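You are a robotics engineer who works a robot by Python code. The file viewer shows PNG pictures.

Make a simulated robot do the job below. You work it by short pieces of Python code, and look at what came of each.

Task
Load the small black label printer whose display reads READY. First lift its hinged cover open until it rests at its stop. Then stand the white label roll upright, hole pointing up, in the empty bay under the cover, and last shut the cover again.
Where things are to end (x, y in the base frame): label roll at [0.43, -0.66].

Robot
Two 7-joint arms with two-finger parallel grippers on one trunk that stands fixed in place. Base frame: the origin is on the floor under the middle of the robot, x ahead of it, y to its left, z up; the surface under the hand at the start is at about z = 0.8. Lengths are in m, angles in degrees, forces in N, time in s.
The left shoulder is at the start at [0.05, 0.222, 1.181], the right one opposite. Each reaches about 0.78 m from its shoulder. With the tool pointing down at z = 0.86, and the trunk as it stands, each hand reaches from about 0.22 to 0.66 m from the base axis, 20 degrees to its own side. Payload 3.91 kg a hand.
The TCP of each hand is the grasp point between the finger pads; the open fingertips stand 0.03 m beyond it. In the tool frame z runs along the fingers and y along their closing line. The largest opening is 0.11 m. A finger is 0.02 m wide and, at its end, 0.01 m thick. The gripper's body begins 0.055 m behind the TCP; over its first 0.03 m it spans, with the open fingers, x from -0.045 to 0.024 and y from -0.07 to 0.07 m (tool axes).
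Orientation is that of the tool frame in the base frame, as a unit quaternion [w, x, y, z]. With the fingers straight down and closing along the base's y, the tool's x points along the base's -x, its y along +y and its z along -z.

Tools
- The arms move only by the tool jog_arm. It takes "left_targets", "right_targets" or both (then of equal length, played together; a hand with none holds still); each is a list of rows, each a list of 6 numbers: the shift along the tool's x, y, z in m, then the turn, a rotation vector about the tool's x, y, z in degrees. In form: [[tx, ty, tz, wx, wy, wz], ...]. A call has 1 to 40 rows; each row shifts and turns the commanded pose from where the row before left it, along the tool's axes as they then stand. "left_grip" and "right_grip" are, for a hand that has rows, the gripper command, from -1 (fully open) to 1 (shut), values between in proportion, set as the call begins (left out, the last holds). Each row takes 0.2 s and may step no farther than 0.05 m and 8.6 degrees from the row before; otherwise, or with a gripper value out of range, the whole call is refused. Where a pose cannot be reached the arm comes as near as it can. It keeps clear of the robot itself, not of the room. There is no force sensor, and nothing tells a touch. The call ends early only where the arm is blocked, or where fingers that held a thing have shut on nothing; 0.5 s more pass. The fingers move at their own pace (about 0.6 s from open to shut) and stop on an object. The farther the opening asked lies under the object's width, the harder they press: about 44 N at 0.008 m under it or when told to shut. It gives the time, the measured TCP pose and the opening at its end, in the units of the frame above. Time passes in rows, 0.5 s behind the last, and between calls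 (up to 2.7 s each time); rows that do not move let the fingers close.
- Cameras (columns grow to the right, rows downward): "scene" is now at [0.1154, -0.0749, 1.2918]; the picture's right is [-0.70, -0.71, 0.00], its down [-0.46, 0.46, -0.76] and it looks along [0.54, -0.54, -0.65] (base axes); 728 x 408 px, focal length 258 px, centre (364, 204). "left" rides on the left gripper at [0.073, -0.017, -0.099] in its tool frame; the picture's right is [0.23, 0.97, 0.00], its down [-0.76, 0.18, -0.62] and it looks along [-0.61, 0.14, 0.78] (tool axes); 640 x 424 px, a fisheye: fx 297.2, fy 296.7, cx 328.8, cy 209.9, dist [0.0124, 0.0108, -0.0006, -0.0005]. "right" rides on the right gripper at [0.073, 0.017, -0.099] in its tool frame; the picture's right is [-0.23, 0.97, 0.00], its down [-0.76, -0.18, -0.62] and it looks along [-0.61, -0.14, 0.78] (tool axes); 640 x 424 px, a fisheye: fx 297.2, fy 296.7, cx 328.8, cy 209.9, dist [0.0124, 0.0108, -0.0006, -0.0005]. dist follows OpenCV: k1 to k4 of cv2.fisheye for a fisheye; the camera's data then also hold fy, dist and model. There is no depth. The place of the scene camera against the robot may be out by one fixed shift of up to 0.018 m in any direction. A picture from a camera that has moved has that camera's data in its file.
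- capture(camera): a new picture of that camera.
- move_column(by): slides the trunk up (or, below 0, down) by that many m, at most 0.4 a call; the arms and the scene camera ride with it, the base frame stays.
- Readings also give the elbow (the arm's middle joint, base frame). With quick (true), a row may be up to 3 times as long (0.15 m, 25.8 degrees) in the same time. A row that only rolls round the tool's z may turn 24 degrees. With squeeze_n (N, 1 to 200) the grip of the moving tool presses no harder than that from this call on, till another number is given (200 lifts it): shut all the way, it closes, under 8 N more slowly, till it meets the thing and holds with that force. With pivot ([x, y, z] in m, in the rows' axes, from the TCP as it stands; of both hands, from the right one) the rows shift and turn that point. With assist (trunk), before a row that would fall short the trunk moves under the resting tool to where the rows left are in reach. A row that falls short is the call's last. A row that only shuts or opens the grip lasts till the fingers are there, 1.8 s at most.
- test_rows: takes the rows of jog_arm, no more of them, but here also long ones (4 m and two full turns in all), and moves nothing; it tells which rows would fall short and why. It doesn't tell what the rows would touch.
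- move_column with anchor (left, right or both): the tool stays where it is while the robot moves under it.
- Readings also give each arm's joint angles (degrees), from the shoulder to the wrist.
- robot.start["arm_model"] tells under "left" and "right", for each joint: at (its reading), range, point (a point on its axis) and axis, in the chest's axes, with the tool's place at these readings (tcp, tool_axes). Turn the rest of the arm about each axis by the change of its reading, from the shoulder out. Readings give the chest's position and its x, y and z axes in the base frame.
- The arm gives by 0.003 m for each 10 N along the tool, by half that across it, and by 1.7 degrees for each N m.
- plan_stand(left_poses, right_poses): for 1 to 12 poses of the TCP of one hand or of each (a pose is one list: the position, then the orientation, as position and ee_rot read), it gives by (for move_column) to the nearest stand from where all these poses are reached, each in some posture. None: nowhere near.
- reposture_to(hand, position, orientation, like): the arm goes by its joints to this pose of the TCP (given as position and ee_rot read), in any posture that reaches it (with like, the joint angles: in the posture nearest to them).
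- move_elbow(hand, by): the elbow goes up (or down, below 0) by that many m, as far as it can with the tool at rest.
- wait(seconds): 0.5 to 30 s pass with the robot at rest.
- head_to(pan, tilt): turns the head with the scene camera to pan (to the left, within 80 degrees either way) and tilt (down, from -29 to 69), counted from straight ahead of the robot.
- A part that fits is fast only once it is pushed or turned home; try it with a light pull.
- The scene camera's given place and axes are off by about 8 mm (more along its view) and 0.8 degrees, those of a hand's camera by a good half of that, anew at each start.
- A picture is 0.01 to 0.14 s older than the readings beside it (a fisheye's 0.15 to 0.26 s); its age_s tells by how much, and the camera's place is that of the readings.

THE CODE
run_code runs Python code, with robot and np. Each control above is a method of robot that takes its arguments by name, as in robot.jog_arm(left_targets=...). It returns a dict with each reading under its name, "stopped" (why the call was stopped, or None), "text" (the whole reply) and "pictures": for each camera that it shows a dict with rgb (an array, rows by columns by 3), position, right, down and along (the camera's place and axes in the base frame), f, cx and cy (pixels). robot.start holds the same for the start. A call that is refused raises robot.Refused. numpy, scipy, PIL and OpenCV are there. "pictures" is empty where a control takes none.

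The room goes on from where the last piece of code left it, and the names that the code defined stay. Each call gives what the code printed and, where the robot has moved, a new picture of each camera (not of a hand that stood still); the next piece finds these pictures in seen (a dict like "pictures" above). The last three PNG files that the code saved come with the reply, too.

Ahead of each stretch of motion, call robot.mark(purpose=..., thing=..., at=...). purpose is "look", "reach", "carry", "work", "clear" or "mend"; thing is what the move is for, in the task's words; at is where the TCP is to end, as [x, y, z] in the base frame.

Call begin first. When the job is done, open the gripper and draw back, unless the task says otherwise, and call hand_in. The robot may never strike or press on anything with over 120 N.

Request:
begin()

```text
The code runs in /workdir/runs/start0.
time: 0.0
left_position: [0.3392, -0.0406, 1.2274]
left_ee_rot: [0.0, 0.0, 1.0, 0.0]
left_width: 0.1101
left_joint angles: [120.0, 6.0, -78.7, 85.8, -60.3, 104.9, -93.2]
left_elbow: [0.3038, 0.2375, 1.3352]
right_position: [0.3525, -0.3818, 1.2468]
right_ee_rot: [-0.001, 0.0, 1.0, 0.001]
right_width: 0.1099
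right_joint angles: [-2.9, 129.1, 20.5, 94.6, 131.0, -100.0, 16.7]
right_elbow: [0.0774, -0.449, 1.3751]
trunk travel left (down, up): [-0.423, 0.059]
chest position: [-0.0004, 0.0005, 1.1815]
chest axes: [[1.0, 0.0, 0.0], [0.0, 1.0, 0.0], [0.0, 0.0, 1.0]]
head pan, tilt: [-44.8, 40.5]
at 0 s; pictures: scene, right, left
```

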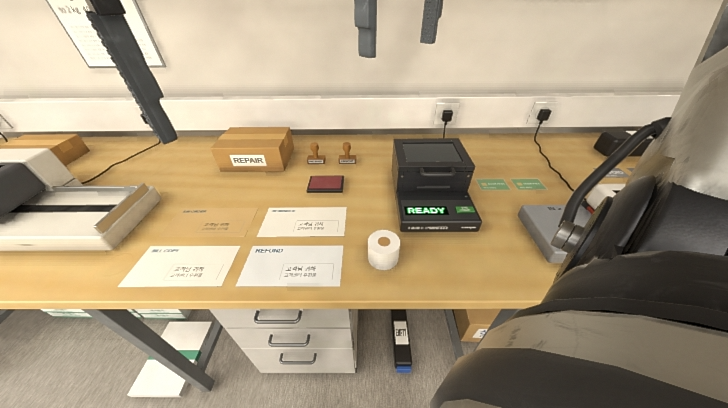

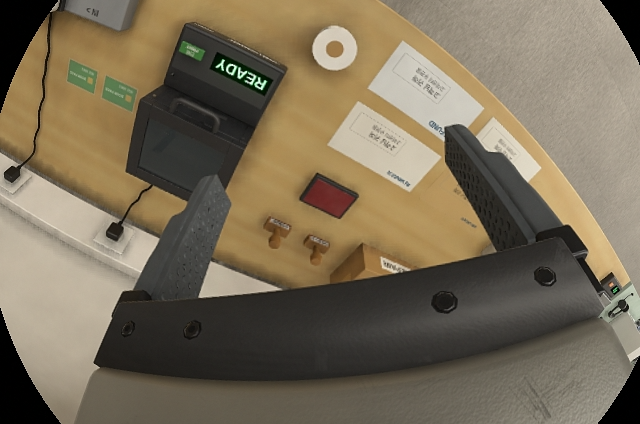

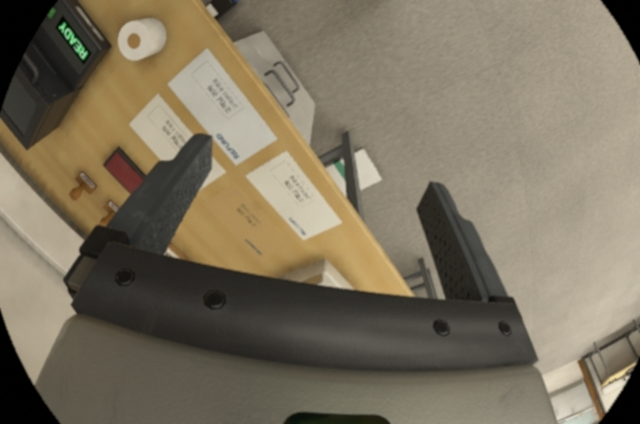

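```python
import cv2, json
from PIL import Image
S=robot.start
print(S.keys())
for k,v in S.items():
    if k not in('pictures','text'): print(k,v)
for c,p in S['pictures'].items():
    print(c,{k:v for k,v in p.items() if k!='rgb'})
def crop(p,box,s,name):
    im=Image.fromarray(p['rgb'] if isinstance(p,dict) else p).crop(box)
    im=im.resize((im.width*s,im.height*s),Image.BICUBIC); im.save(name)
crop(S['pictures']['scene'],(350,110,520,280),6,'a.png')
crop(S['pictures']['right'],(100,0,380,220),4,'b.png')
crop(S['pictures']['left'],(0,0,200,170),5,'c.png')
```

```text
dict_keys(['stopped', 'text', 'time', 'left_position', 'left_ee_rot', 'left_width', 'left_joint angles', 'left_elbow', 'right_position', 'right_ee_rot', 'right_width', 'right_joint angles', 'right_elbow', 'trunk travel left (down, up)', 'chest position', 'chest axes', 'head pan, tilt', 'pictures', 'arm_model'])
stopped None
time 0.0
left_position [0.3392, -0.0406, 1.2274]
left_ee_rot [0.0, 0.0, 1.0, 0.0]
left_width 0.1101
left_joint angles [120.0, 6.0, -78.7, 85.8, -60.3, 104.9, -93.2]
left_elbow [0.3038, 0.2375, 1.3352]
right_position [0.3525, -0.3818, 1.2468]
right_ee_rot [-0.001, 0.0, 1.0, 0.001]
right_width 0.1099
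right_joint angles [-2.9, 129.1, 20.5, 94.6, 131.0, -100.0, 16.7]
right_elbow [0.0774, -0.449, 1.3751]
trunk travel left (down, up) [-0.423, 0.059]
chest position [-0.0004, 0.0005, 1.1815]
chest axes [[1.0, 0.0, 0.0], [0.0, 1.0, 0.0], [0.0, 0.0, 1.0]]
head pan, tilt [-44.8, 40.5]
arm_model {'left': {'at': [119.95, 6.02, -78.67, 85.76, -60.3, 104.9, -93.18], 'range': [[-66.0, 170.0], [-23.0, 147.0], [-147.0, 147.0], [2.0, 144.0], [-164.0, 164.0], [-115.0, 115.0], [-172.0, 172.0]], 'point': [[0.05, 0.1578, 0.0], [0.05, 0.2222, 0.0], [0.1269, 0.2316, 0.0443], [0.3062, 0.234, 0.1522], [0.3285, 0.1486, 0.1855], [0.3392, -0.0403, 0.236], [0.3392, -0.0404, 0.181]], 'axis': [[0.0, -1.0, 0.0], [-0.4993, 0.0, 0.8664], [-0.8616, -0.1049, -0.4966], [0.5074, -0.1954, -0.8392], [-0.0547, 0.9647, -0.2577], [0.9984, 0.0567, 0.0001], [-0.0001, 0.0006, 1.0]], 'slides': [False, False, False, False, False, False, False], 'tcp': [0.3392, -0.0404, 0.046], 'tool_axes': [[-1.0, -0.0012, -0.0001], [-0.0012, 1.0, -0.0006], [0.0001, -0.0006, -1.0]]}, 'right': {'at': [-2.85, 129.14, 20.55, 94.58, 131.03, -100.03, 16.68], 'range': [[-66.0, 170.0], [-23.0, 147.0], [-147.0, 147.0], [2.0, 144.0], [-164.0, 164.0], [-115.0, 115.0], [-172.0, 172.0]], 'point': [[0.05, -0.1578, 0.0], [0.05, -0.2222, 0.0], [0.0528, -0.2915, 0.0563], [0.0783, -0.4486, 0.1921], [0.1674, -0.4377, 0.2211], [0.3521, -0.3823, 0.2552], [0.3521, -0.3823, 0.2002]], 'axis': [[0.0, -1.0, 0.0], [-0.9988, 0.0, 0.0498], [0.0314, -0.7756, 0.6304], [-0.3144, 0.591, 0.7429], [0.9432, 0.2827, 0.1742], [0.2871, -0.9579, -0.0001], [0.0, 0.0001, -1.0]], 'slides': [False, False, False, False, False, False, False], 'tcp': [0.3521, -0.3823, 0.0652], 'tool_axes': [[-1.0, -0.0002, 0.0], [-0.0002, 1.0, 0.0001], [0.0, 0.0001, -1.0]]}}
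scene {'position': array([ 0.1154, -0.0749,  1.2918]), 'right': array([-0.7047, -0.7095,  0.    ]), 'down': array([-0.4611,  0.458 , -0.76  ]), 'along': array([ 0.5392, -0.5356, -0.6499]), 'f': 258.2, 'cx': 364.0, 'cy': 204.0, 'age_s': 0.092}
right {'position': array([ 0.2796, -0.3653,  1.3455]), 'right': array([ 2.274e-01,  9.738e-01, -1.000e-04]), 'down': array([ 0.7613, -0.1777,  0.6235]), 'along': array([ 0.6072, -0.1419, -0.7817]), 'f': 297.2, 'cx': 328.8, 'cy': 209.9, 'fy': 296.7, 'dist': array([ 0.0124,  0.0108, -0.0006, -0.0005]), 'model': 'fisheye', 'age_s': 0.193}
left {'position': array([ 0.2665, -0.0571,  1.3267]), 'right': array([-2.262e-01,  9.741e-01, -6.000e-04]), 'down': array([0.7609, 0.1771, 0.6242]), 'along': array([ 0.6081,  0.1406, -0.7813]), 'f': 297.2, 'cx': 328.8, 'cy': 209.9, 'fy': 296.7, 'dist': array([ 0.0124,  0.0108, -0.0006, -0.0005]), 'model': 'fisheye', 'age_s': 0.176}
at 0 s; pictures: a.png, b.png, c.png
```

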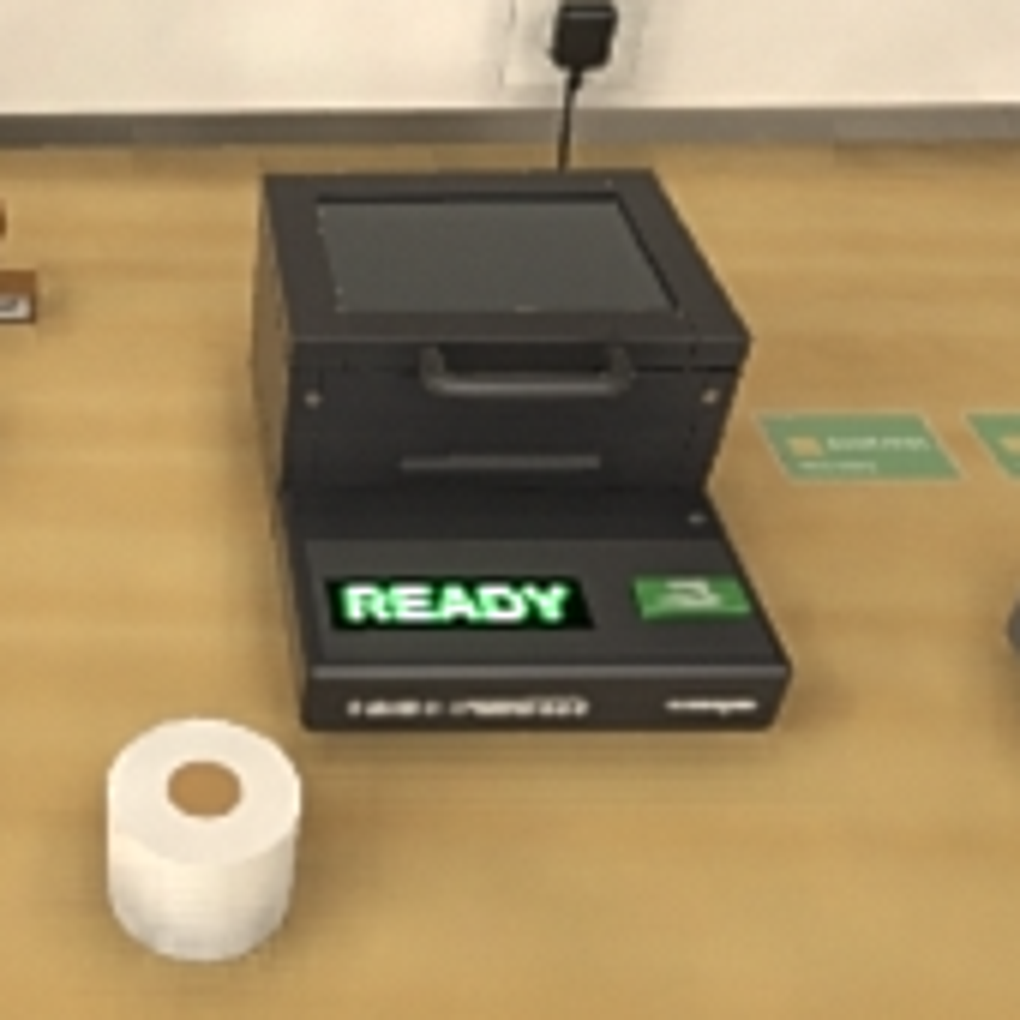

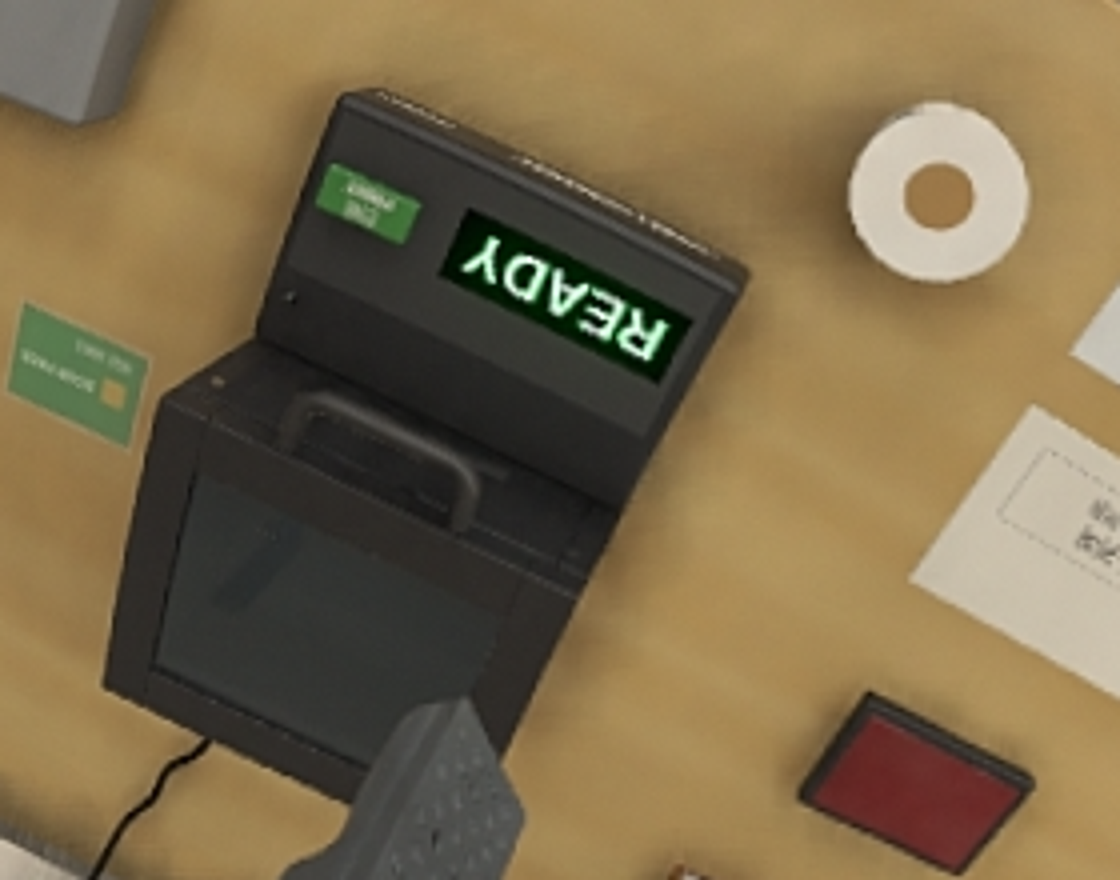

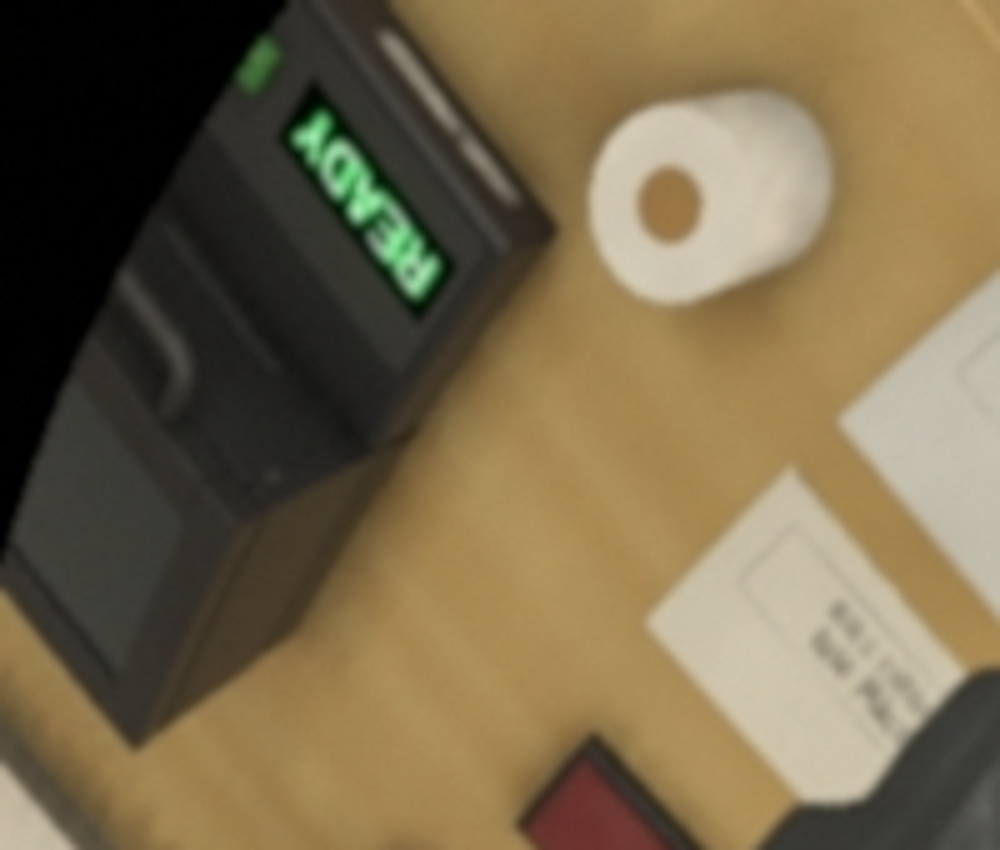

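```python
from scipy.spatial.transform import Rotation as Rot
from scipy.optimize import least_squares
def ray(p,u,v):
    if p.get('model')=='fisheye':
        x=(u-p['cx'])/p['f']; y=(v-p['cy'])/p['fy']; td=np.hypot(x,y); k=p['dist']; t=td
        for _ in range(20):
            t=td/(1+k[0]*t**2+k[1]*t**4+k[2]*t**6+k[3]*t**8)
        d=np.array([x/td*np.sin(t),y/td*np.sin(t),np.cos(t)])
    else:
        d=np.array([(u-p['cx'])/p['f'],(v-p['cy'])/p['f'],1.])
    d=d[0]*np.array(p['right'])+d[1]*np.array(p['down'])+d[2]*np.array(p['along'])
    return np.array(p['position']),d/np.linalg.norm(d)
def proj(p,X):
    X=np.atleast_2d(X)-np.array(p['position'])
    x=X@p['right'];y=X@p['down'];z=X@p['along']
    if p.get('model')=='fisheye':
        r=np.hypot(x,y);t=np.arctan2(r,z);k=p['dist']
        td=t*(1+k[0]*t**2+k[1]*t**4+k[2]*t**6+k[3]*t**8)
        return np.c_[p['cx']+p['f']*td*x/r,p['cy']+p['fy']*td*y/r]
    return np.c_[p['cx']+p['f']*x/z,p['cy']+p['f']*y/z]
def tri(obs):
    A=np.zeros((3,3));b=np.zeros(3);R=[]
    for p,u,v in obs:
        o,d=ray(p,u,v);M=np.eye(3)-np.outer(d,d);A+=M;b+=M@o;R.append((o,M))
    X=np.linalg.solve(A,b)
    return X.round(4),[round(float(np.linalg.norm(M@(X-o))),4) for o,M in R]
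def onz(p,u,v,z):
    o,d=ray(p,u,v);return (o+d*(z-o[2])/d[2]).round(4)
P0=S['pictures']
sc=lambda u,v:(P0['scene'],350+u/6-.5,110+v/6-.5)
rr=lambda u,v:(P0['right'],100+u/4-.5,v/4-.5)
ll=lambda u,v:(P0['left'],u/5-.5,v/5-.5)
F={'rolltop':[sc(204,788),rr(938,196),ll(669,204)],
'coverFL':[sc(294,338),rr(579,600),ll(245,520)],
'coverFR':[sc(750,336),rr(160,398)],
'coverBL':[sc(263,175),ll(134,748)],
'coverBR':[sc(655,170),rr(104,686)],
'frontL':[sc(308,668),rr(742,288),ll(510,243)],
'frontR':[sc(790,664),rr(340,98)],
'dispTL':[sc(325,578),rr(658,384),ll(420,320)],
'dispBL':[sc(333,629),rr(692,318),ll(457,265)],
'dispBR':[sc(595,628),rr(470,208),ll(315,78)],
'handleL':[sc(428,352),rr(460,528),ll(170,412)],
'handleR':[sc(615,350),rr(284,448)],
'env1':[(P0['scene'],346.5,207),rr(909,578),ll(646,622)],
'env2':[(P0['scene'],344.5,236),rr(1033,404),ll(792,465)],
'env3':[(P0['scene'],343,245.5),rr(1071,352),ll(838,420)],
}
for k,o in F.items(): print(k,*tri(o))
```

```text
rolltop [ 0.3484 -0.37    0.8648] [0.0033, 0.0053, 0.0023]
coverFL [ 0.455  -0.542   0.9279] [0.0056, 0.0037, 0.0053]
coverFR [ 0.3147 -0.6744  0.939 ] [0.0031, 0.0031]
coverBL [ 0.5477 -0.6234  0.9471] [0.0016, 0.0016]
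coverBR [ 0.4213 -0.7804  0.9411] [0.0022, 0.0022]
frontL [ 0.3681 -0.4565  0.8498] [0.0048, 0.0051, 0.0034]
frontR [ 0.2317 -0.5919  0.8585] [0.0027, 0.0027]
dispTL [ 0.3979 -0.5037  0.8516] [0.004, 0.0043, 0.003]
dispBL [ 0.3747 -0.4802  0.8527] [0.0039, 0.0053, 0.0027]
dispBR [ 0.2993 -0.5562  0.8522] [0.0037, 0.0048, 0.0045]
handleL [ 0.4129 -0.5806  0.9237] [0.0043, 0.0034, 0.0042]
handleR [ 0.3548 -0.6359  0.9308] [0.0028, 0.0028]
env1 [ 0.5355 -0.4265  0.8117] [0.0032, 0.0048, 0.0017]
env2 [ 0.4594 -0.3501  0.8101] [0.0021, 0.004, 0.002]
env3 [ 0.4385 -0.3281  0.8106] [0.0027, 0.0047, 0.0023]
at 0 s; pictures: none, as the robot has not moved
```

```python
def avg(cam,n=6):
    ps=[robot.capture(camera=cam)['pictures'][cam] for _ in range(n)]
    p=dict(ps[-1]);p['rgbf']=np.mean([q['rgb'].astype(float) for q in ps],0);p['rgb']=p['rgbf'].round().astype(np.uint8);return p
def q2R(q): return Rot.from_quat([q[1],q[2],q[3],q[0]]).as_matrix()
def R2q(R):
    q=Rot.from_matrix(R).as_quat();return [q[3],q[0],q[1],q[2]]
def show(p,box,s,name,pts=None,lines=None,gamma=1.0):
    a=p.get('rgbf',p['rgb']).astype(float)
    a=(255*(a/255)**gamma).clip(0,255).astype(np.uint8)
    im=Image.fromarray(a).crop(box);im=np.array(im.resize((im.width*s,im.height*s),Image.BICUBIC))
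    tf=lambda X:((proj(p,X)+.5-np.array(box[:2]))*s)
    if lines is not None:
        for L in lines:
            L=np.array(L)
            for a_,b_ in zip(L[:-1],L[1:]):
                uv=tf(np.linspace(a_,b_,12));cv2.polylines(im,[uv.round().astype(np.int32)],False,(255,60,60),1,cv2.LINE_AA)
    if pts is not None:
        for uv in tf(np.array(pts)): cv2.circle(im,tuple(int(round(x)) for x in uv),3,(0,255,255),-1)
    Image.fromarray(im).save(name)
A0={c:avg(c) for c in('scene','right','left')}
pos=np.array(S['right_position']);R=q2R(S['right_ee_rot'])
tips=[pos+R@np.array([x,y,z]) for x in(-.01,0,.01) for y in(-.055,.055) for z in (0.03,0,-0.03)]
show(A0['right'],(100,90,600,330),3,'a.png',pts=tips,gamma=.7)
show(A0['right'],(115,10,305,215),6,'b.png',gamma=.55)
show(A0['scene'],(380,130,495,240),10,'c.png',gamma=.55)
```

```text
at 0 s; pictures: a.png, b.png, c.png
```

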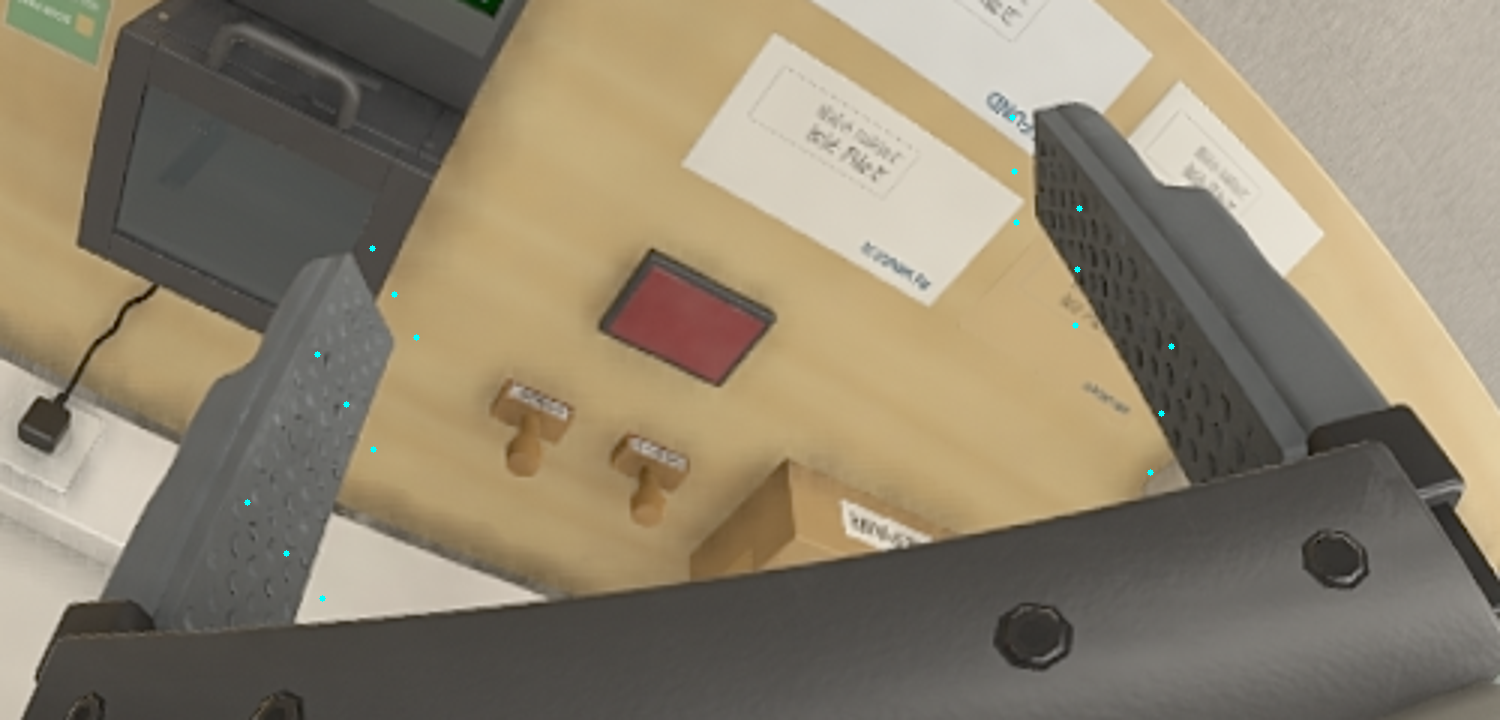

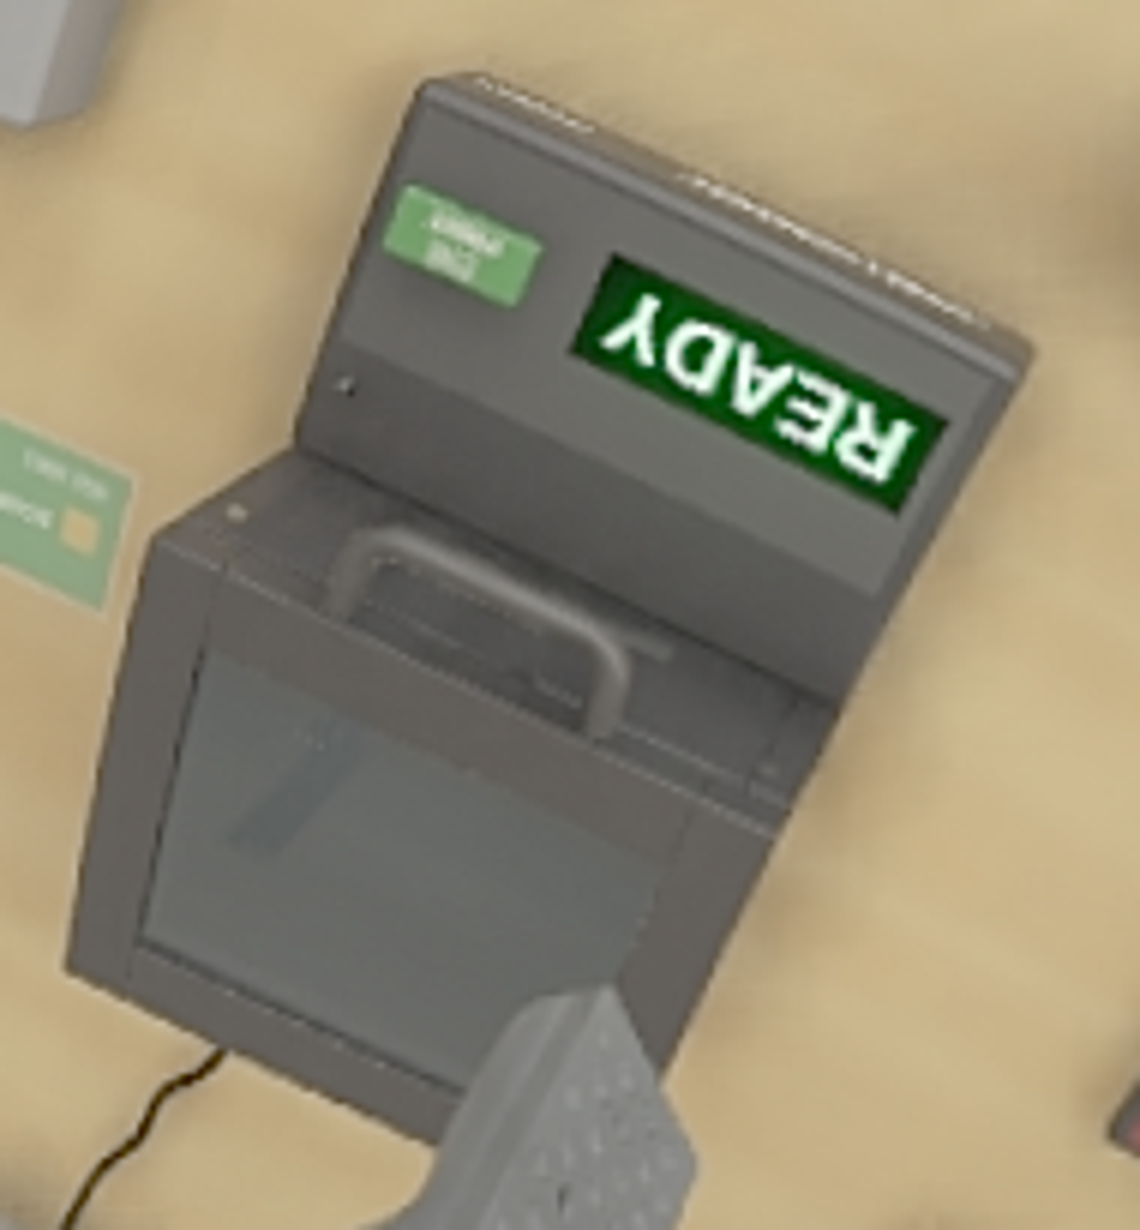

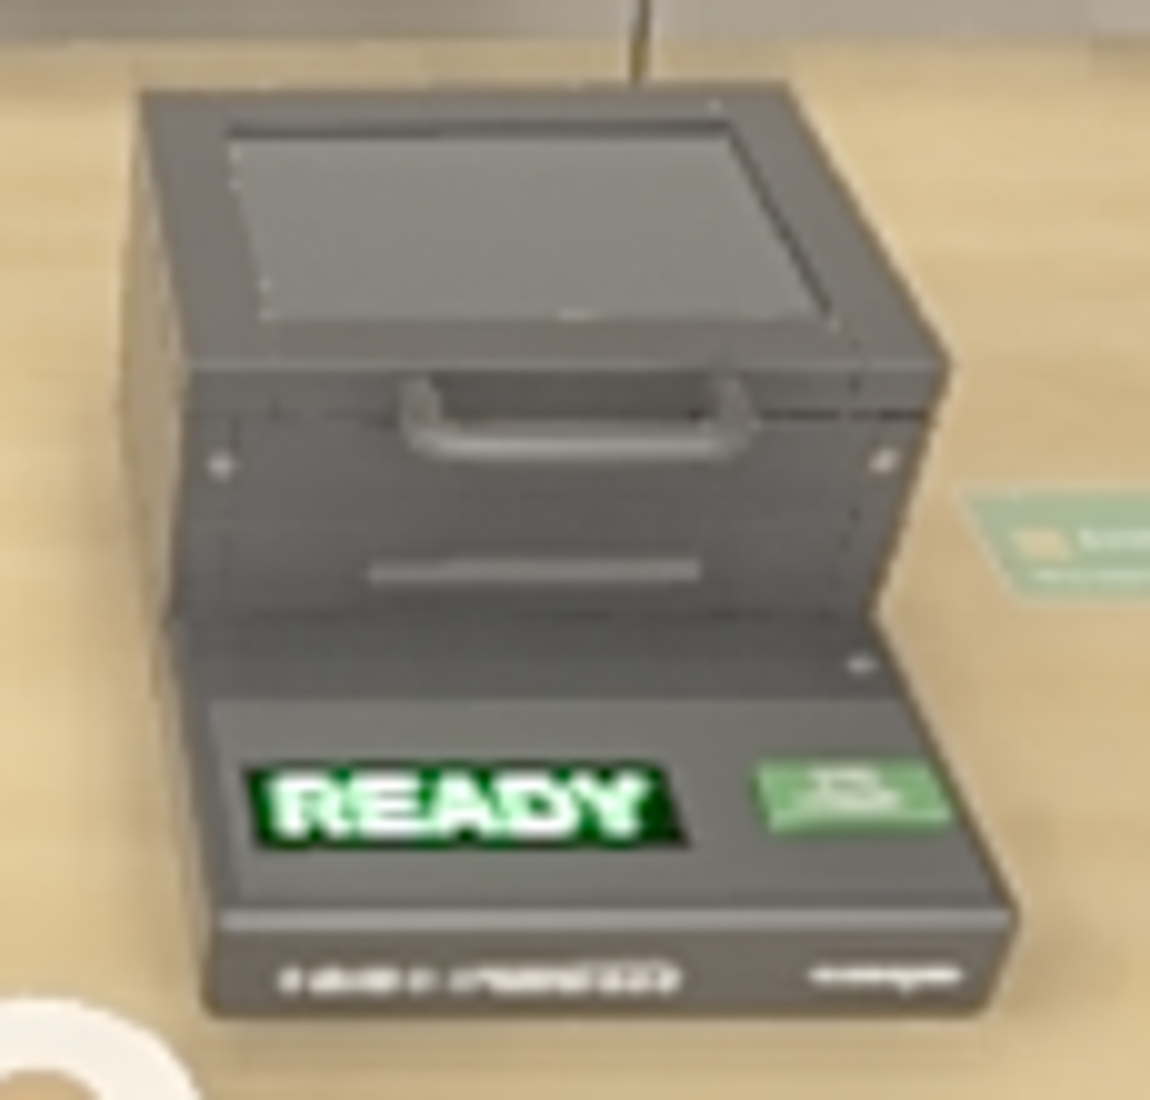

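```python
from scipy.spatial.transform import Slerp
from scipy.interpolate import CubicSpline
Z=np.array([0,0,1.])
def axes(yaw):
    a=np.radians(yaw);d=np.array([np.cos(a),np.sin(a),0]);return d,np.cross(d,Z)
D,RT=axes(-45)
def Rh(th):
    t=np.radians(th);z=np.cos(t)*D-np.sin(t)*Z;x=RT;return np.c_[x,np.cross(z,x),z]
def Rr(th,sgn=-1,d=None):
    d=D if d is None else d
    t=np.radians(th);z=np.cos(t)*d-np.sin(t)*Z;x=sgn*(np.sin(t)*d+np.cos(t)*Z);return np.c_[x,np.cross(z,x),z]
def rows_from(p,R,poses):
    rows=[]
    for p2,R2 in poses:
        rows.append([*map(float,R.T@(p2-p)),*map(float,np.degrees(Rot.from_matrix(R.T@R2).as_rotvec()))]);p,R=p2,R2
    return rows
def line(p,R,p2,R2,st=.035,ang=7,ease=True):
    a=np.degrees(Rot.from_matrix(R.T@R2).magnitude());k=1.25 if ease else 1
    n=max(1,int(np.ceil(k*max(np.linalg.norm(p2-p)/st,a/ang))))
    s=np.arange(1,n+1)/n
    if ease: s=.5*s+.5*(3*s**2-2*s**3)
    sl=Slerp([0,1],Rot.from_matrix([R,R2]))
    return [(p+(p2-p)*t,sl(min(t,1)).as_matrix()) for t in s]
last=S
def cur(): return np.array(last['right_position']),q2R(last['right_ee_rot'])
def rep(r):
    print({k:r[k] for k in('stopped','time','right_position','right_ee_rot','right_width','right_joint angles','right_elbow','chest position') if k in r})
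AM=S['arm_model']['right']
def fk(q,chest=np.array([0,0,1.1815])):
    T=np.eye(4);pts=[]
    for i in range(7):
        p=np.array(AM['point'][i]);pts.append((T@np.r_[p,1])[:3]+chest)
        Ri=Rot.from_rotvec(np.radians(q[i]-AM['at'][i])*np.array(AM['axis'][i])).as_matrix()
        Ti=np.eye(4);Ti[:3,:3]=Ri;Ti[:3,3]=p-Ri@p;T=T@Ti
    return (T@np.r_[AM['tcp'],1])[:3]+chest,T[:3,:3]@np.array(AM['tool_axes']).T,np.array(pts)
def ik(p,R,q0,chest=np.array([0,0,1.1815])):
    lo,hi=np.array(AM['range']).T
    def f(q):
        a,b,_=fk(q,chest);return np.r_[(a-p)*1000,np.degrees(Rot.from_matrix(b.T@R).as_rotvec())*3,(q-q0)*.02]
    s=least_squares(f,np.clip(q0,lo+.1,hi-.1),bounds=(lo,hi));return s.x,np.linalg.norm(s.fun[:6])
bar=np.array([.363,-.588,.926]);hinge=bar+D*.172
def barat(phi):
    return hinge+Rot.from_rotvec(-RT*np.radians(phi)).apply(bar-hinge)
print(barat(90),barat(110))
p,R=cur()
R0=Rh(35);g=bar-R0[:,2]*.018;pre=g-R0[:,2]*.06
for the in(45,50,55):
    poses=[(pre,R0),(g,R0)]
    for phi in np.arange(10,111,10):
        Rk=Rh(35+(the-35)*phi/110);poses.append((barat(phi)-Rk[:,2]*.018,Rk))
    print(the,robot.test_rows(right_targets=rows_from(p,R,poses))['text'])
q=np.array(S['right_joint angles'])
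for pp,RR in line(p,R,pre,R0)+poses[1:]:
    q,e=ik(pp,RR,q);print(pp.round(3),q.round(0),round(e,1),fk(q)[2][3].round(2))
```

```text
[ 0.48462237 -0.70962237  1.098     ] [ 0.52621967 -0.75121967  1.08762713]
45 every row is in reach
50 every row is in reach
55 right hand would fall short: row 13 (row 13: joint 1 at its end (1 is at the shoulder); short by 0.013 m and 1.0 degrees; no clear posture reaches the last pose from here; it does with the tool turned by [-21.0, -21.0, 0.0] degrees about the base axes; with assist the robot looks for a place from which the rows are in reach)
[ 0.351 -0.389  1.234] [ -2. 128.  19.  98. 127. -99.  16.] 0.0 [ 0.07 -0.45  1.37]
[ 0.349 -0.399  1.217] [  0. 125.  17. 102. 122. -97.  14.] 0.0 [ 0.07 -0.46  1.36]
[ 0.346 -0.411  1.196] [  3. 122.  14. 107. 116. -95.  13.] 0.0 [ 0.06 -0.47  1.34]
[ 0.343 -0.425  1.173] [  7. 119.   9. 112. 108. -92.  12.] 0.0 [ 0.05 -0.48  1.33]
[ 0.34  -0.439  1.148] [ 13. 115.   1. 118.  99. -90.  10.] 0.0 [ 0.04 -0.49  1.31]
[ 0.337 -0.455  1.122] [ 20. 115. -10. 123.  90. -84.   9.] 0.0 [ 0.03 -0.49  1.3 ]
[ 0.333 -0.47   1.096] [ 25. 117. -22. 128.  81. -76.   8.] 0.0 [ 0.01 -0.49  1.31]
[ 0.33  -0.485  1.069] [ 27. 119. -33. 131.  70. -68.  10.] 0.0 [ 0.   -0.49  1.31]
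[ 0.327 -0.5    1.044] [ 27. 120. -42. 133.  57. -61.  13.] 0.0 [ 0.   -0.49  1.31]
[ 0.324 -0.513  1.021] [ 27. 119. -50. 134.  42. -57.  18.] 0.0 [ 0.   -0.49  1.3 ]
[ 0.322 -0.525  1.001] [ 27. 117. -58. 133.  29. -55.  23.] 0.0 [ 0.   -0.49  1.29]
[ 0.319 -0.535  0.984] [ 27. 116. -64. 132.  17. -54.  27.] 0.0 [ 0.01 -0.5   1.29]
[ 0.318 -0.543  0.971] [ 27. 114. -68. 130.   8. -53.  31.] 0.0 [ 0.01 -0.5   1.28]
[ 0.353 -0.578  0.936] [ 26. 105. -67. 117.   8. -49.  27.] 0.0 [ 0.03 -0.51  1.24]
[ 0.355 -0.58   0.967] [ 26. 109. -62. 119.  18. -46.  21.] 0.0 [ 0.02 -0.51  1.26]
[ 0.36  -0.585  0.996] [ 25. 113. -56. 118.  29. -44.  13.] 0.0 [ 0.02 -0.5   1.28]
[ 0.37  -0.595  1.024] [ 22. 116. -49. 115.  41. -41.   4.] 0.0 [ 0.02 -0.5   1.29]
[ 0.382 -0.607  1.049] [ 19. 117. -43. 110.  53. -40.  -7.] 0.0 [ 0.02 -0.49  1.3 ]
[ 0.397 -0.622  1.07 ] [ 16. 116. -36. 103.  65. -41. -19.] 0.0 [ 0.03 -0.49  1.3 ]
[ 0.415 -0.64   1.088] [ 12. 113. -27.  95.  74. -45. -30.] 0.0 [ 0.04 -0.5   1.29]
[ 0.434 -0.659  1.101] [  2. 111. -14.  85.  81. -48. -40.] 0.0 [ 0.07 -0.5   1.28]
[ 0.455 -0.68   1.109] [-14. 113.  -1.  73.  91. -48. -50.] 0.0 [ 0.1  -0.5   1.29]
[ 0.477 -0.702  1.112] [-31. 116.  10.  59. 103. -48. -60.] 0.0 [ 0.14 -0.49  1.29]
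[ 0.498 -0.723  1.11 ] [-50. 121.  22.  40. 117. -50. -74.] 0.0 [ 0.18 -0.47  1.27]
[ 0.519 -0.744  1.102] [-66. 131.   2.  18. 161. -51. -91.] 9.3 [ 0.24 -0.45  1.24]
at 0 s; pictures: scene
```

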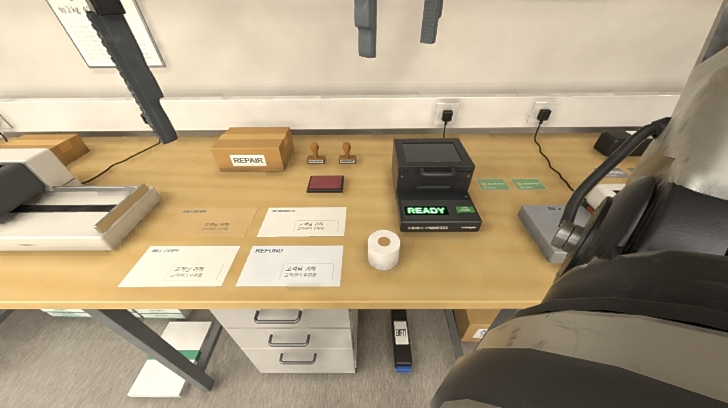

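```python
G=lambda w:float(np.clip(1-2*w/.11,-1,1))
def go(poses,grip=None,**kw):
    global last
    p,R=cur();a=dict(right_targets=rows_from(p,R,poses),**kw)
    if grip is not None:a['right_grip']=grip
    last=robot.jog_arm(**a);rep(last);p,R=cur()
    print('err mm',((p-poses[-1][0])*1000).round(1),'deg',np.degrees(Rot.from_matrix(R.T@poses[-1][1]).as_rotvec()).round(2))
    return last
robot.mark(purpose='reach',thing='handle of the printer cover',at=g.tolist())
go(line(*cur(),pre,R0,st=.04),grip=G(.04))
A1={c:avg(c) for c in('scene','right')};L1=last
show(A1['right'],(100,0,560,330),3,'a.png',gamma=.6,pts=[bar,hinge])
```

```text
{'stopped': None, 'time': 3.2, 'right_position': [0.3158, -0.5431, 0.9709], 'right_ee_rot': [0.177, -0.34, 0.82, -0.426], 'right_width': 0.0398, 'right_joint angles': [30.1, 113.9, -70.4, 130.4, 8.6, -53.0, 29.4], 'right_elbow': [0.0034, -0.5024, 1.2752], 'chest position': [-0.0004, 0.0006, 1.1811]}
err mm [-2.  -0.3  0.2] deg [0.08 0.07 0.01]
at 3 s; pictures: scene, right, a.png
```

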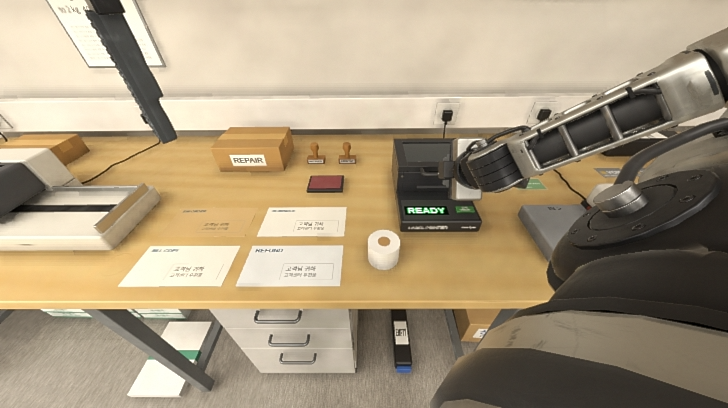

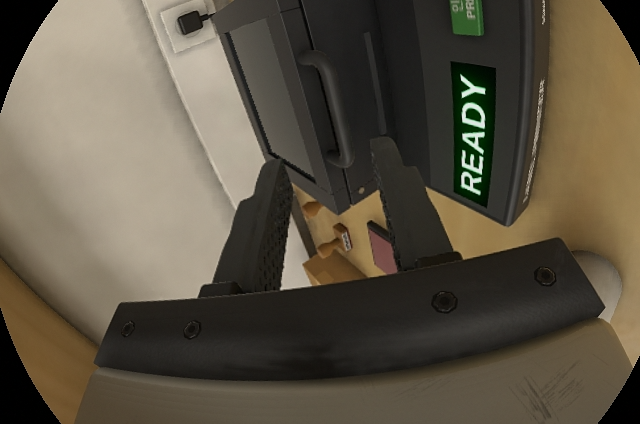

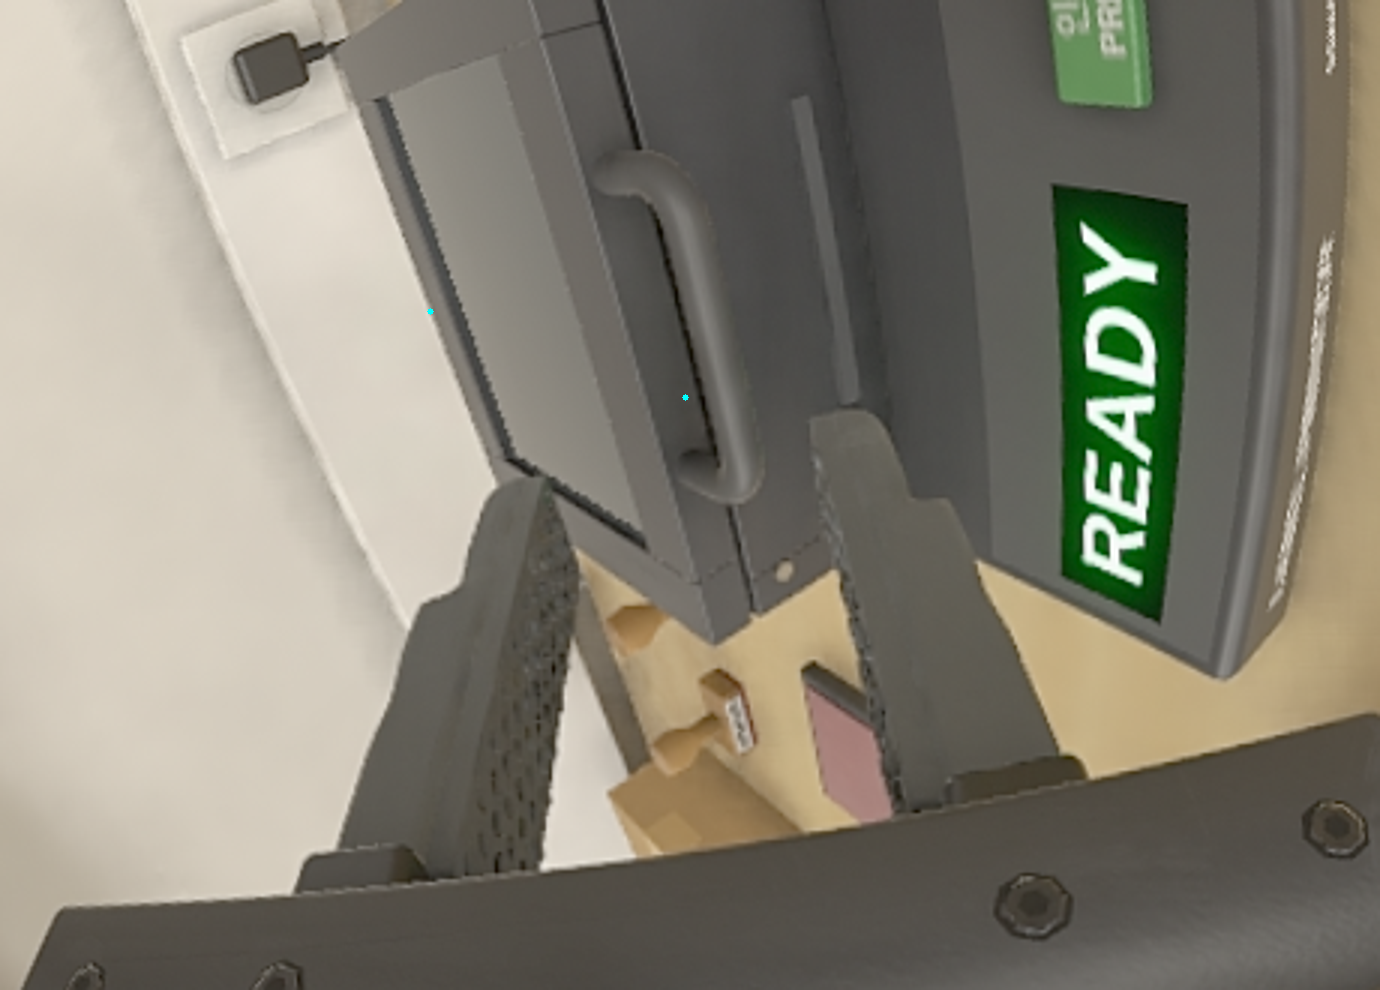

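```python
def C(x0,y0,s): return lambda u,v:(x0+u/s-.5,y0+v/s-.5)
VIEWS={'s0':('scene',A0['scene'],S),'r0':('right',A0['right'],S),'l0':('left',A0['left'],S),'r1':('right',A1['right'],L1),'s1':('scene',A1['scene'],L1)}
OBS=[]
def add(view,c,d,sig=.5):
    for k,(u,v) in d.items(): OBS.append((view,k,np.array(c(u,v)),sig))
add('r1',C(100,0,3),dict(dTL=(1062,575),dBL=(1159,624),dTR=(1053,184),dBR=(1188,205),cFL=(715,645),cFLb=(752,620),sL=(785,570),wBR=(375,99),wBL=(505,459),wFL=(650,552),wFR=(500,57),ink1=(803,668)))
add('r1',C(100,0,3),dict(hR=(612,175),hL=(694,468),cBR=(337,50)),1.)
add('r0',C(115,10,6),dict(dTL=(897,514),dBL=(949,420),dTR=(570,351),dBR=(613,254),cFL=(776,840),cFR=(152,541),cBR=(66,970),sR=(235,513),wFR=(203,648),wBR=(135,950)))
add('r0',C(115,10,6),dict(hR=(338,610),hL=(598,732)),1.)
add('s0',C(380,130,10),dict(dTL=(243,768),dBL=(256,849),dTR=(659,767),dBR=(692,848),cFL=(190,364),cFR=(951,361),cBL=(140,92),cBR=(790,85),sL=(220,465),sR=(883,460),wBL=(227,122),wBR=(731,118),wFL=(262,320),wFR=(838,318),hL=(418,388),hR=(728,386)))
add('s0',C(350,110,6),dict(roll=(204,788)))
add('s0',lambda u,v:(u,v),dict(e1=(346.2,206.5),e2=(344.3,235.5),e3=(343,245.2)),.8)
add('r0',C(100,0,4),dict(roll=(938,196),e1=(909,578),e2=(1033,404),e3=(1071,352)))
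add('l0',C(0,0,5),dict(roll=(669,204),e1=(646,622),e2=(792,465),e3=(838,420),cFL=(245,520),cBL=(134,748),dTL=(420,320),dBL=(457,265),dBR=(315,78)),.7)
add('r0',C(100,90,3),{'f+-':(350,253),'f--':(393,343),'f++':(1035,112),'f-+':(1036,212)},1.5)
add('r1',C(100,0,3),{'f+-':(549,478),'f--':(580,565),'f++':(810,420),'f-+':(820,520)},1.5)
OBS=[o for o in OBS if o[1]!='ink1']
PAR=dict(x=.384,y=-.609,yaw=-45,w=.097,dep=.14,zt=.935,th=.018,hw=.04,wi=.075,wf=.02,wb=.12,zd=.85,dl=-.085,dr=.025,df=-.11,db=-.08,sw=.087,sz=.9,
 rx=.348,ry=-.37,rz=.86,zk=.805,e1x=.535,e1y=-.426,e2x=.459,e2y=-.35,e3x=.438,e3y=-.328,fz=.03,fw=.01,fy=0.)
PRI=dict(fz=(.03,.003),fw=(.01,.001),fy=(0,.001))
for c,sp,sr in(('scene',.008,.6),('right',.003,.35),('left',.003,.35)):
    for i in range(6): PAR[c+str(i)]=0.;PRI[c+str(i)]=(0,sp if i<3 else sr)
def corr(p,cam,P):
    B=np.c_[p['right'],p['down'],p['along']];q=dict(p)
    q['position']=np.array(p['position'])+B@np.array([P[cam+str(i)] for i in range(3)])
    B=B@Rot.from_rotvec(np.radians([P[cam+str(i)] for i in range(3,6)])).as_matrix()
    q['right'],q['down'],q['along']=B.T;return q
def W(P,r,d,z):
    dd,rr_=axes(P['yaw']);return np.array([P['x'],P['y'],z])+r*rr_+d*dd
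def pt(k,P,L):
    if k[0]=='f':
        sx=1 if k[1]=='+' else -1;sy=1 if k[2]=='+' else -1
        return np.array(L['right_position'])+q2R(L['right_ee_rot'])@np.array([sx*P['fw'],sy*(L['right_width']/2+P['fy']),P['fz']])
    if k=='roll':return np.array([P['rx'],P['ry'],P['rz']])
    if k[0]=='e':return np.array([P[k+'x'],P[k+'y'],P['zk']])
    s=1 if 'R' in k else -1
    if k[0]=='d':return W(P,P['dr'] if s>0 else P['dl'],P['db'] if k[1]=='T' else P['df'],P['zd'])
    if k[0]=='c':return W(P,s*P['w'],P['dep'] if k[1]=='B' else 0,P['zt']-(P['th'] if k[-1]=='b' else 0))
    if k[0]=='w':return W(P,s*P['wi'],P['wb'] if k[1]=='B' else P['wf'],P['zt'])
    if k[0]=='s':return W(P,s*P['sw'],0,P['sz'])
    if k[0]=='h':return W(P,s*P['hw'],0,P['zt']-P['th']/2)
def solve(verbose=True):
    keys=list(PAR)
    def f(x):
        P=dict(zip(keys,x));cs={v:corr(p,c,P) for v,(c,p,L) in VIEWS.items()}
        r=[(proj(cs[v],pt(k,P,VIEWS[v][2]))[0]-uv)/s for v,k,uv,s in OBS]
        return np.r_[np.ravel(r),[(P[k]-m)/s for k,(m,s) in PRI.items()]]
    s=least_squares(f,[PAR[k] for k in keys],loss='soft_l1',x_scale='jac')
    sd=np.sqrt(np.diag(np.linalg.pinv(s.jac.T@s.jac)))
    print(', '.join(f'{k}={v:.4f}±{e:.4f}' for k,v,e in zip(keys,s.x,sd)))
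    print([(o[0],o[1],(r*o[3]).round(1).tolist()) for o,r in zip(OBS,s.fun[:2*len(OBS)].reshape(-1,2)) if np.linalg.norm(r)>2])
    PAR.update(zip(keys,s.x))
solve()
c1=corr(A1['right'],'right',PAR);c0=corr(A0['right'],'right',PAR);cs0=corr(A0['scene'],'scene',PAR)
D,RT=axes(PAR['yaw']);O=W(PAR,0,0,0)
loc=lambda X:np.array([(X-O)@RT,(X-O)@D,X[2]]).round(4)
zb=PAR['zt']-PAR['th']/2
for c,uv in((c1,C(100,0,3)(690,320)),(c1,C(100,0,3)(735,312)),(c1,C(100,0,3)(712.5,316)),(c0,C(115,10,6)(500,583)),(cs0,C(380,130,10)(580,443))): print(loc(onz(c,*uv,zb)))
print(loc(np.array([.43,-.66,0])))
```

```text
x=0.3899±0.0016, y=-0.6151±0.0008, yaw=-45.3837±0.2139, w=0.0984±0.0005, dep=0.1576±0.0013, zt=0.9153±0.0008, th=0.0145±0.0006, hw=0.0403±0.0006, wi=0.0746±0.0005, wf=0.0249±0.0008, wb=0.1357±0.0012, zd=0.8393±0.0013, dl=-0.0855±0.0007, dr=0.0234±0.0005, df=-0.1027±0.0008, db=-0.0699±0.0008, sw=0.0885±0.0006, sz=0.8851±0.0010, rx=0.3511±0.0017, ry=-0.3707±0.0013, rz=0.8540±0.0027, zk=0.8001±0.0029, e1x=0.5401±0.0026, e1y=-0.4273±0.0014, e2x=0.4634±0.0021, e2y=-0.3500±0.0013, e3x=0.4421±0.0020, e3y=-0.3282±0.0013, fz=0.0306±0.0016, fw=0.0090±0.0004, fy=0.0003±0.0006, scene0=0.0053±0.0041, scene1=0.0058±0.0041, scene2=0.0103±0.0038, scene3=-0.2795±0.3414, scene4=-0.3707±0.3481, scene5=0.4516±0.2345, right0=-0.0009±0.0005, right1=-0.0014±0.0012, right2=0.0101±0.0017, right3=-0.1574±0.1779, right4=0.2890±0.1086, right5=0.3879±0.1721, left0=0.0024±0.0031, left1=-0.0001±0.0025, left2=-0.0001±0.0027, left3=0.1963±0.2576, left4=0.3679±0.2559, left5=-0.1571±0.2237
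[('l0', 'cFL', [-0.9, 1.2])]
[ 0.0053 -0.0175  0.908 ]
[ 0.0099 -0.036   0.908 ]
[ 0.0077 -0.0272  0.908 ]
[-0.     -0.0287  0.908 ]
[-0.0012 -0.0245  0.908 ]
[0.003  0.0602 0.    ]
at 3 s; pictures: none, as the robot has not moved
```

```python
def box(r0,r1,d0,d1,z0,z1):
    w=lambda r,d,z:W(PAR,r,d,z)
    L=[[w(r0,d0,z),w(r1,d0,z),w(r1,d1,z),w(r0,d1,z),w(r0,d0,z)] for z in(z0,z1)]
    return L+[[w(r,d,z0),w(r,d,z1)] for r in(r0,r1) for d in(d0,d1)]
cl0=corr(A0['left'],'left',PAR);w=PAR['w']
pts=[W(PAR,-w,d,z) for d in(0,PAR['dep']) for z in(.9153,.9,.838,.8)]
show(cl0,(0,60,110,170),10,'a.png',gamma=.5,pts=pts)
show(cs0,(380,130,430,240),10,'b.png',gamma=.6,pts=pts)
```

```text
at 3 s; pictures: a.png, b.png
```

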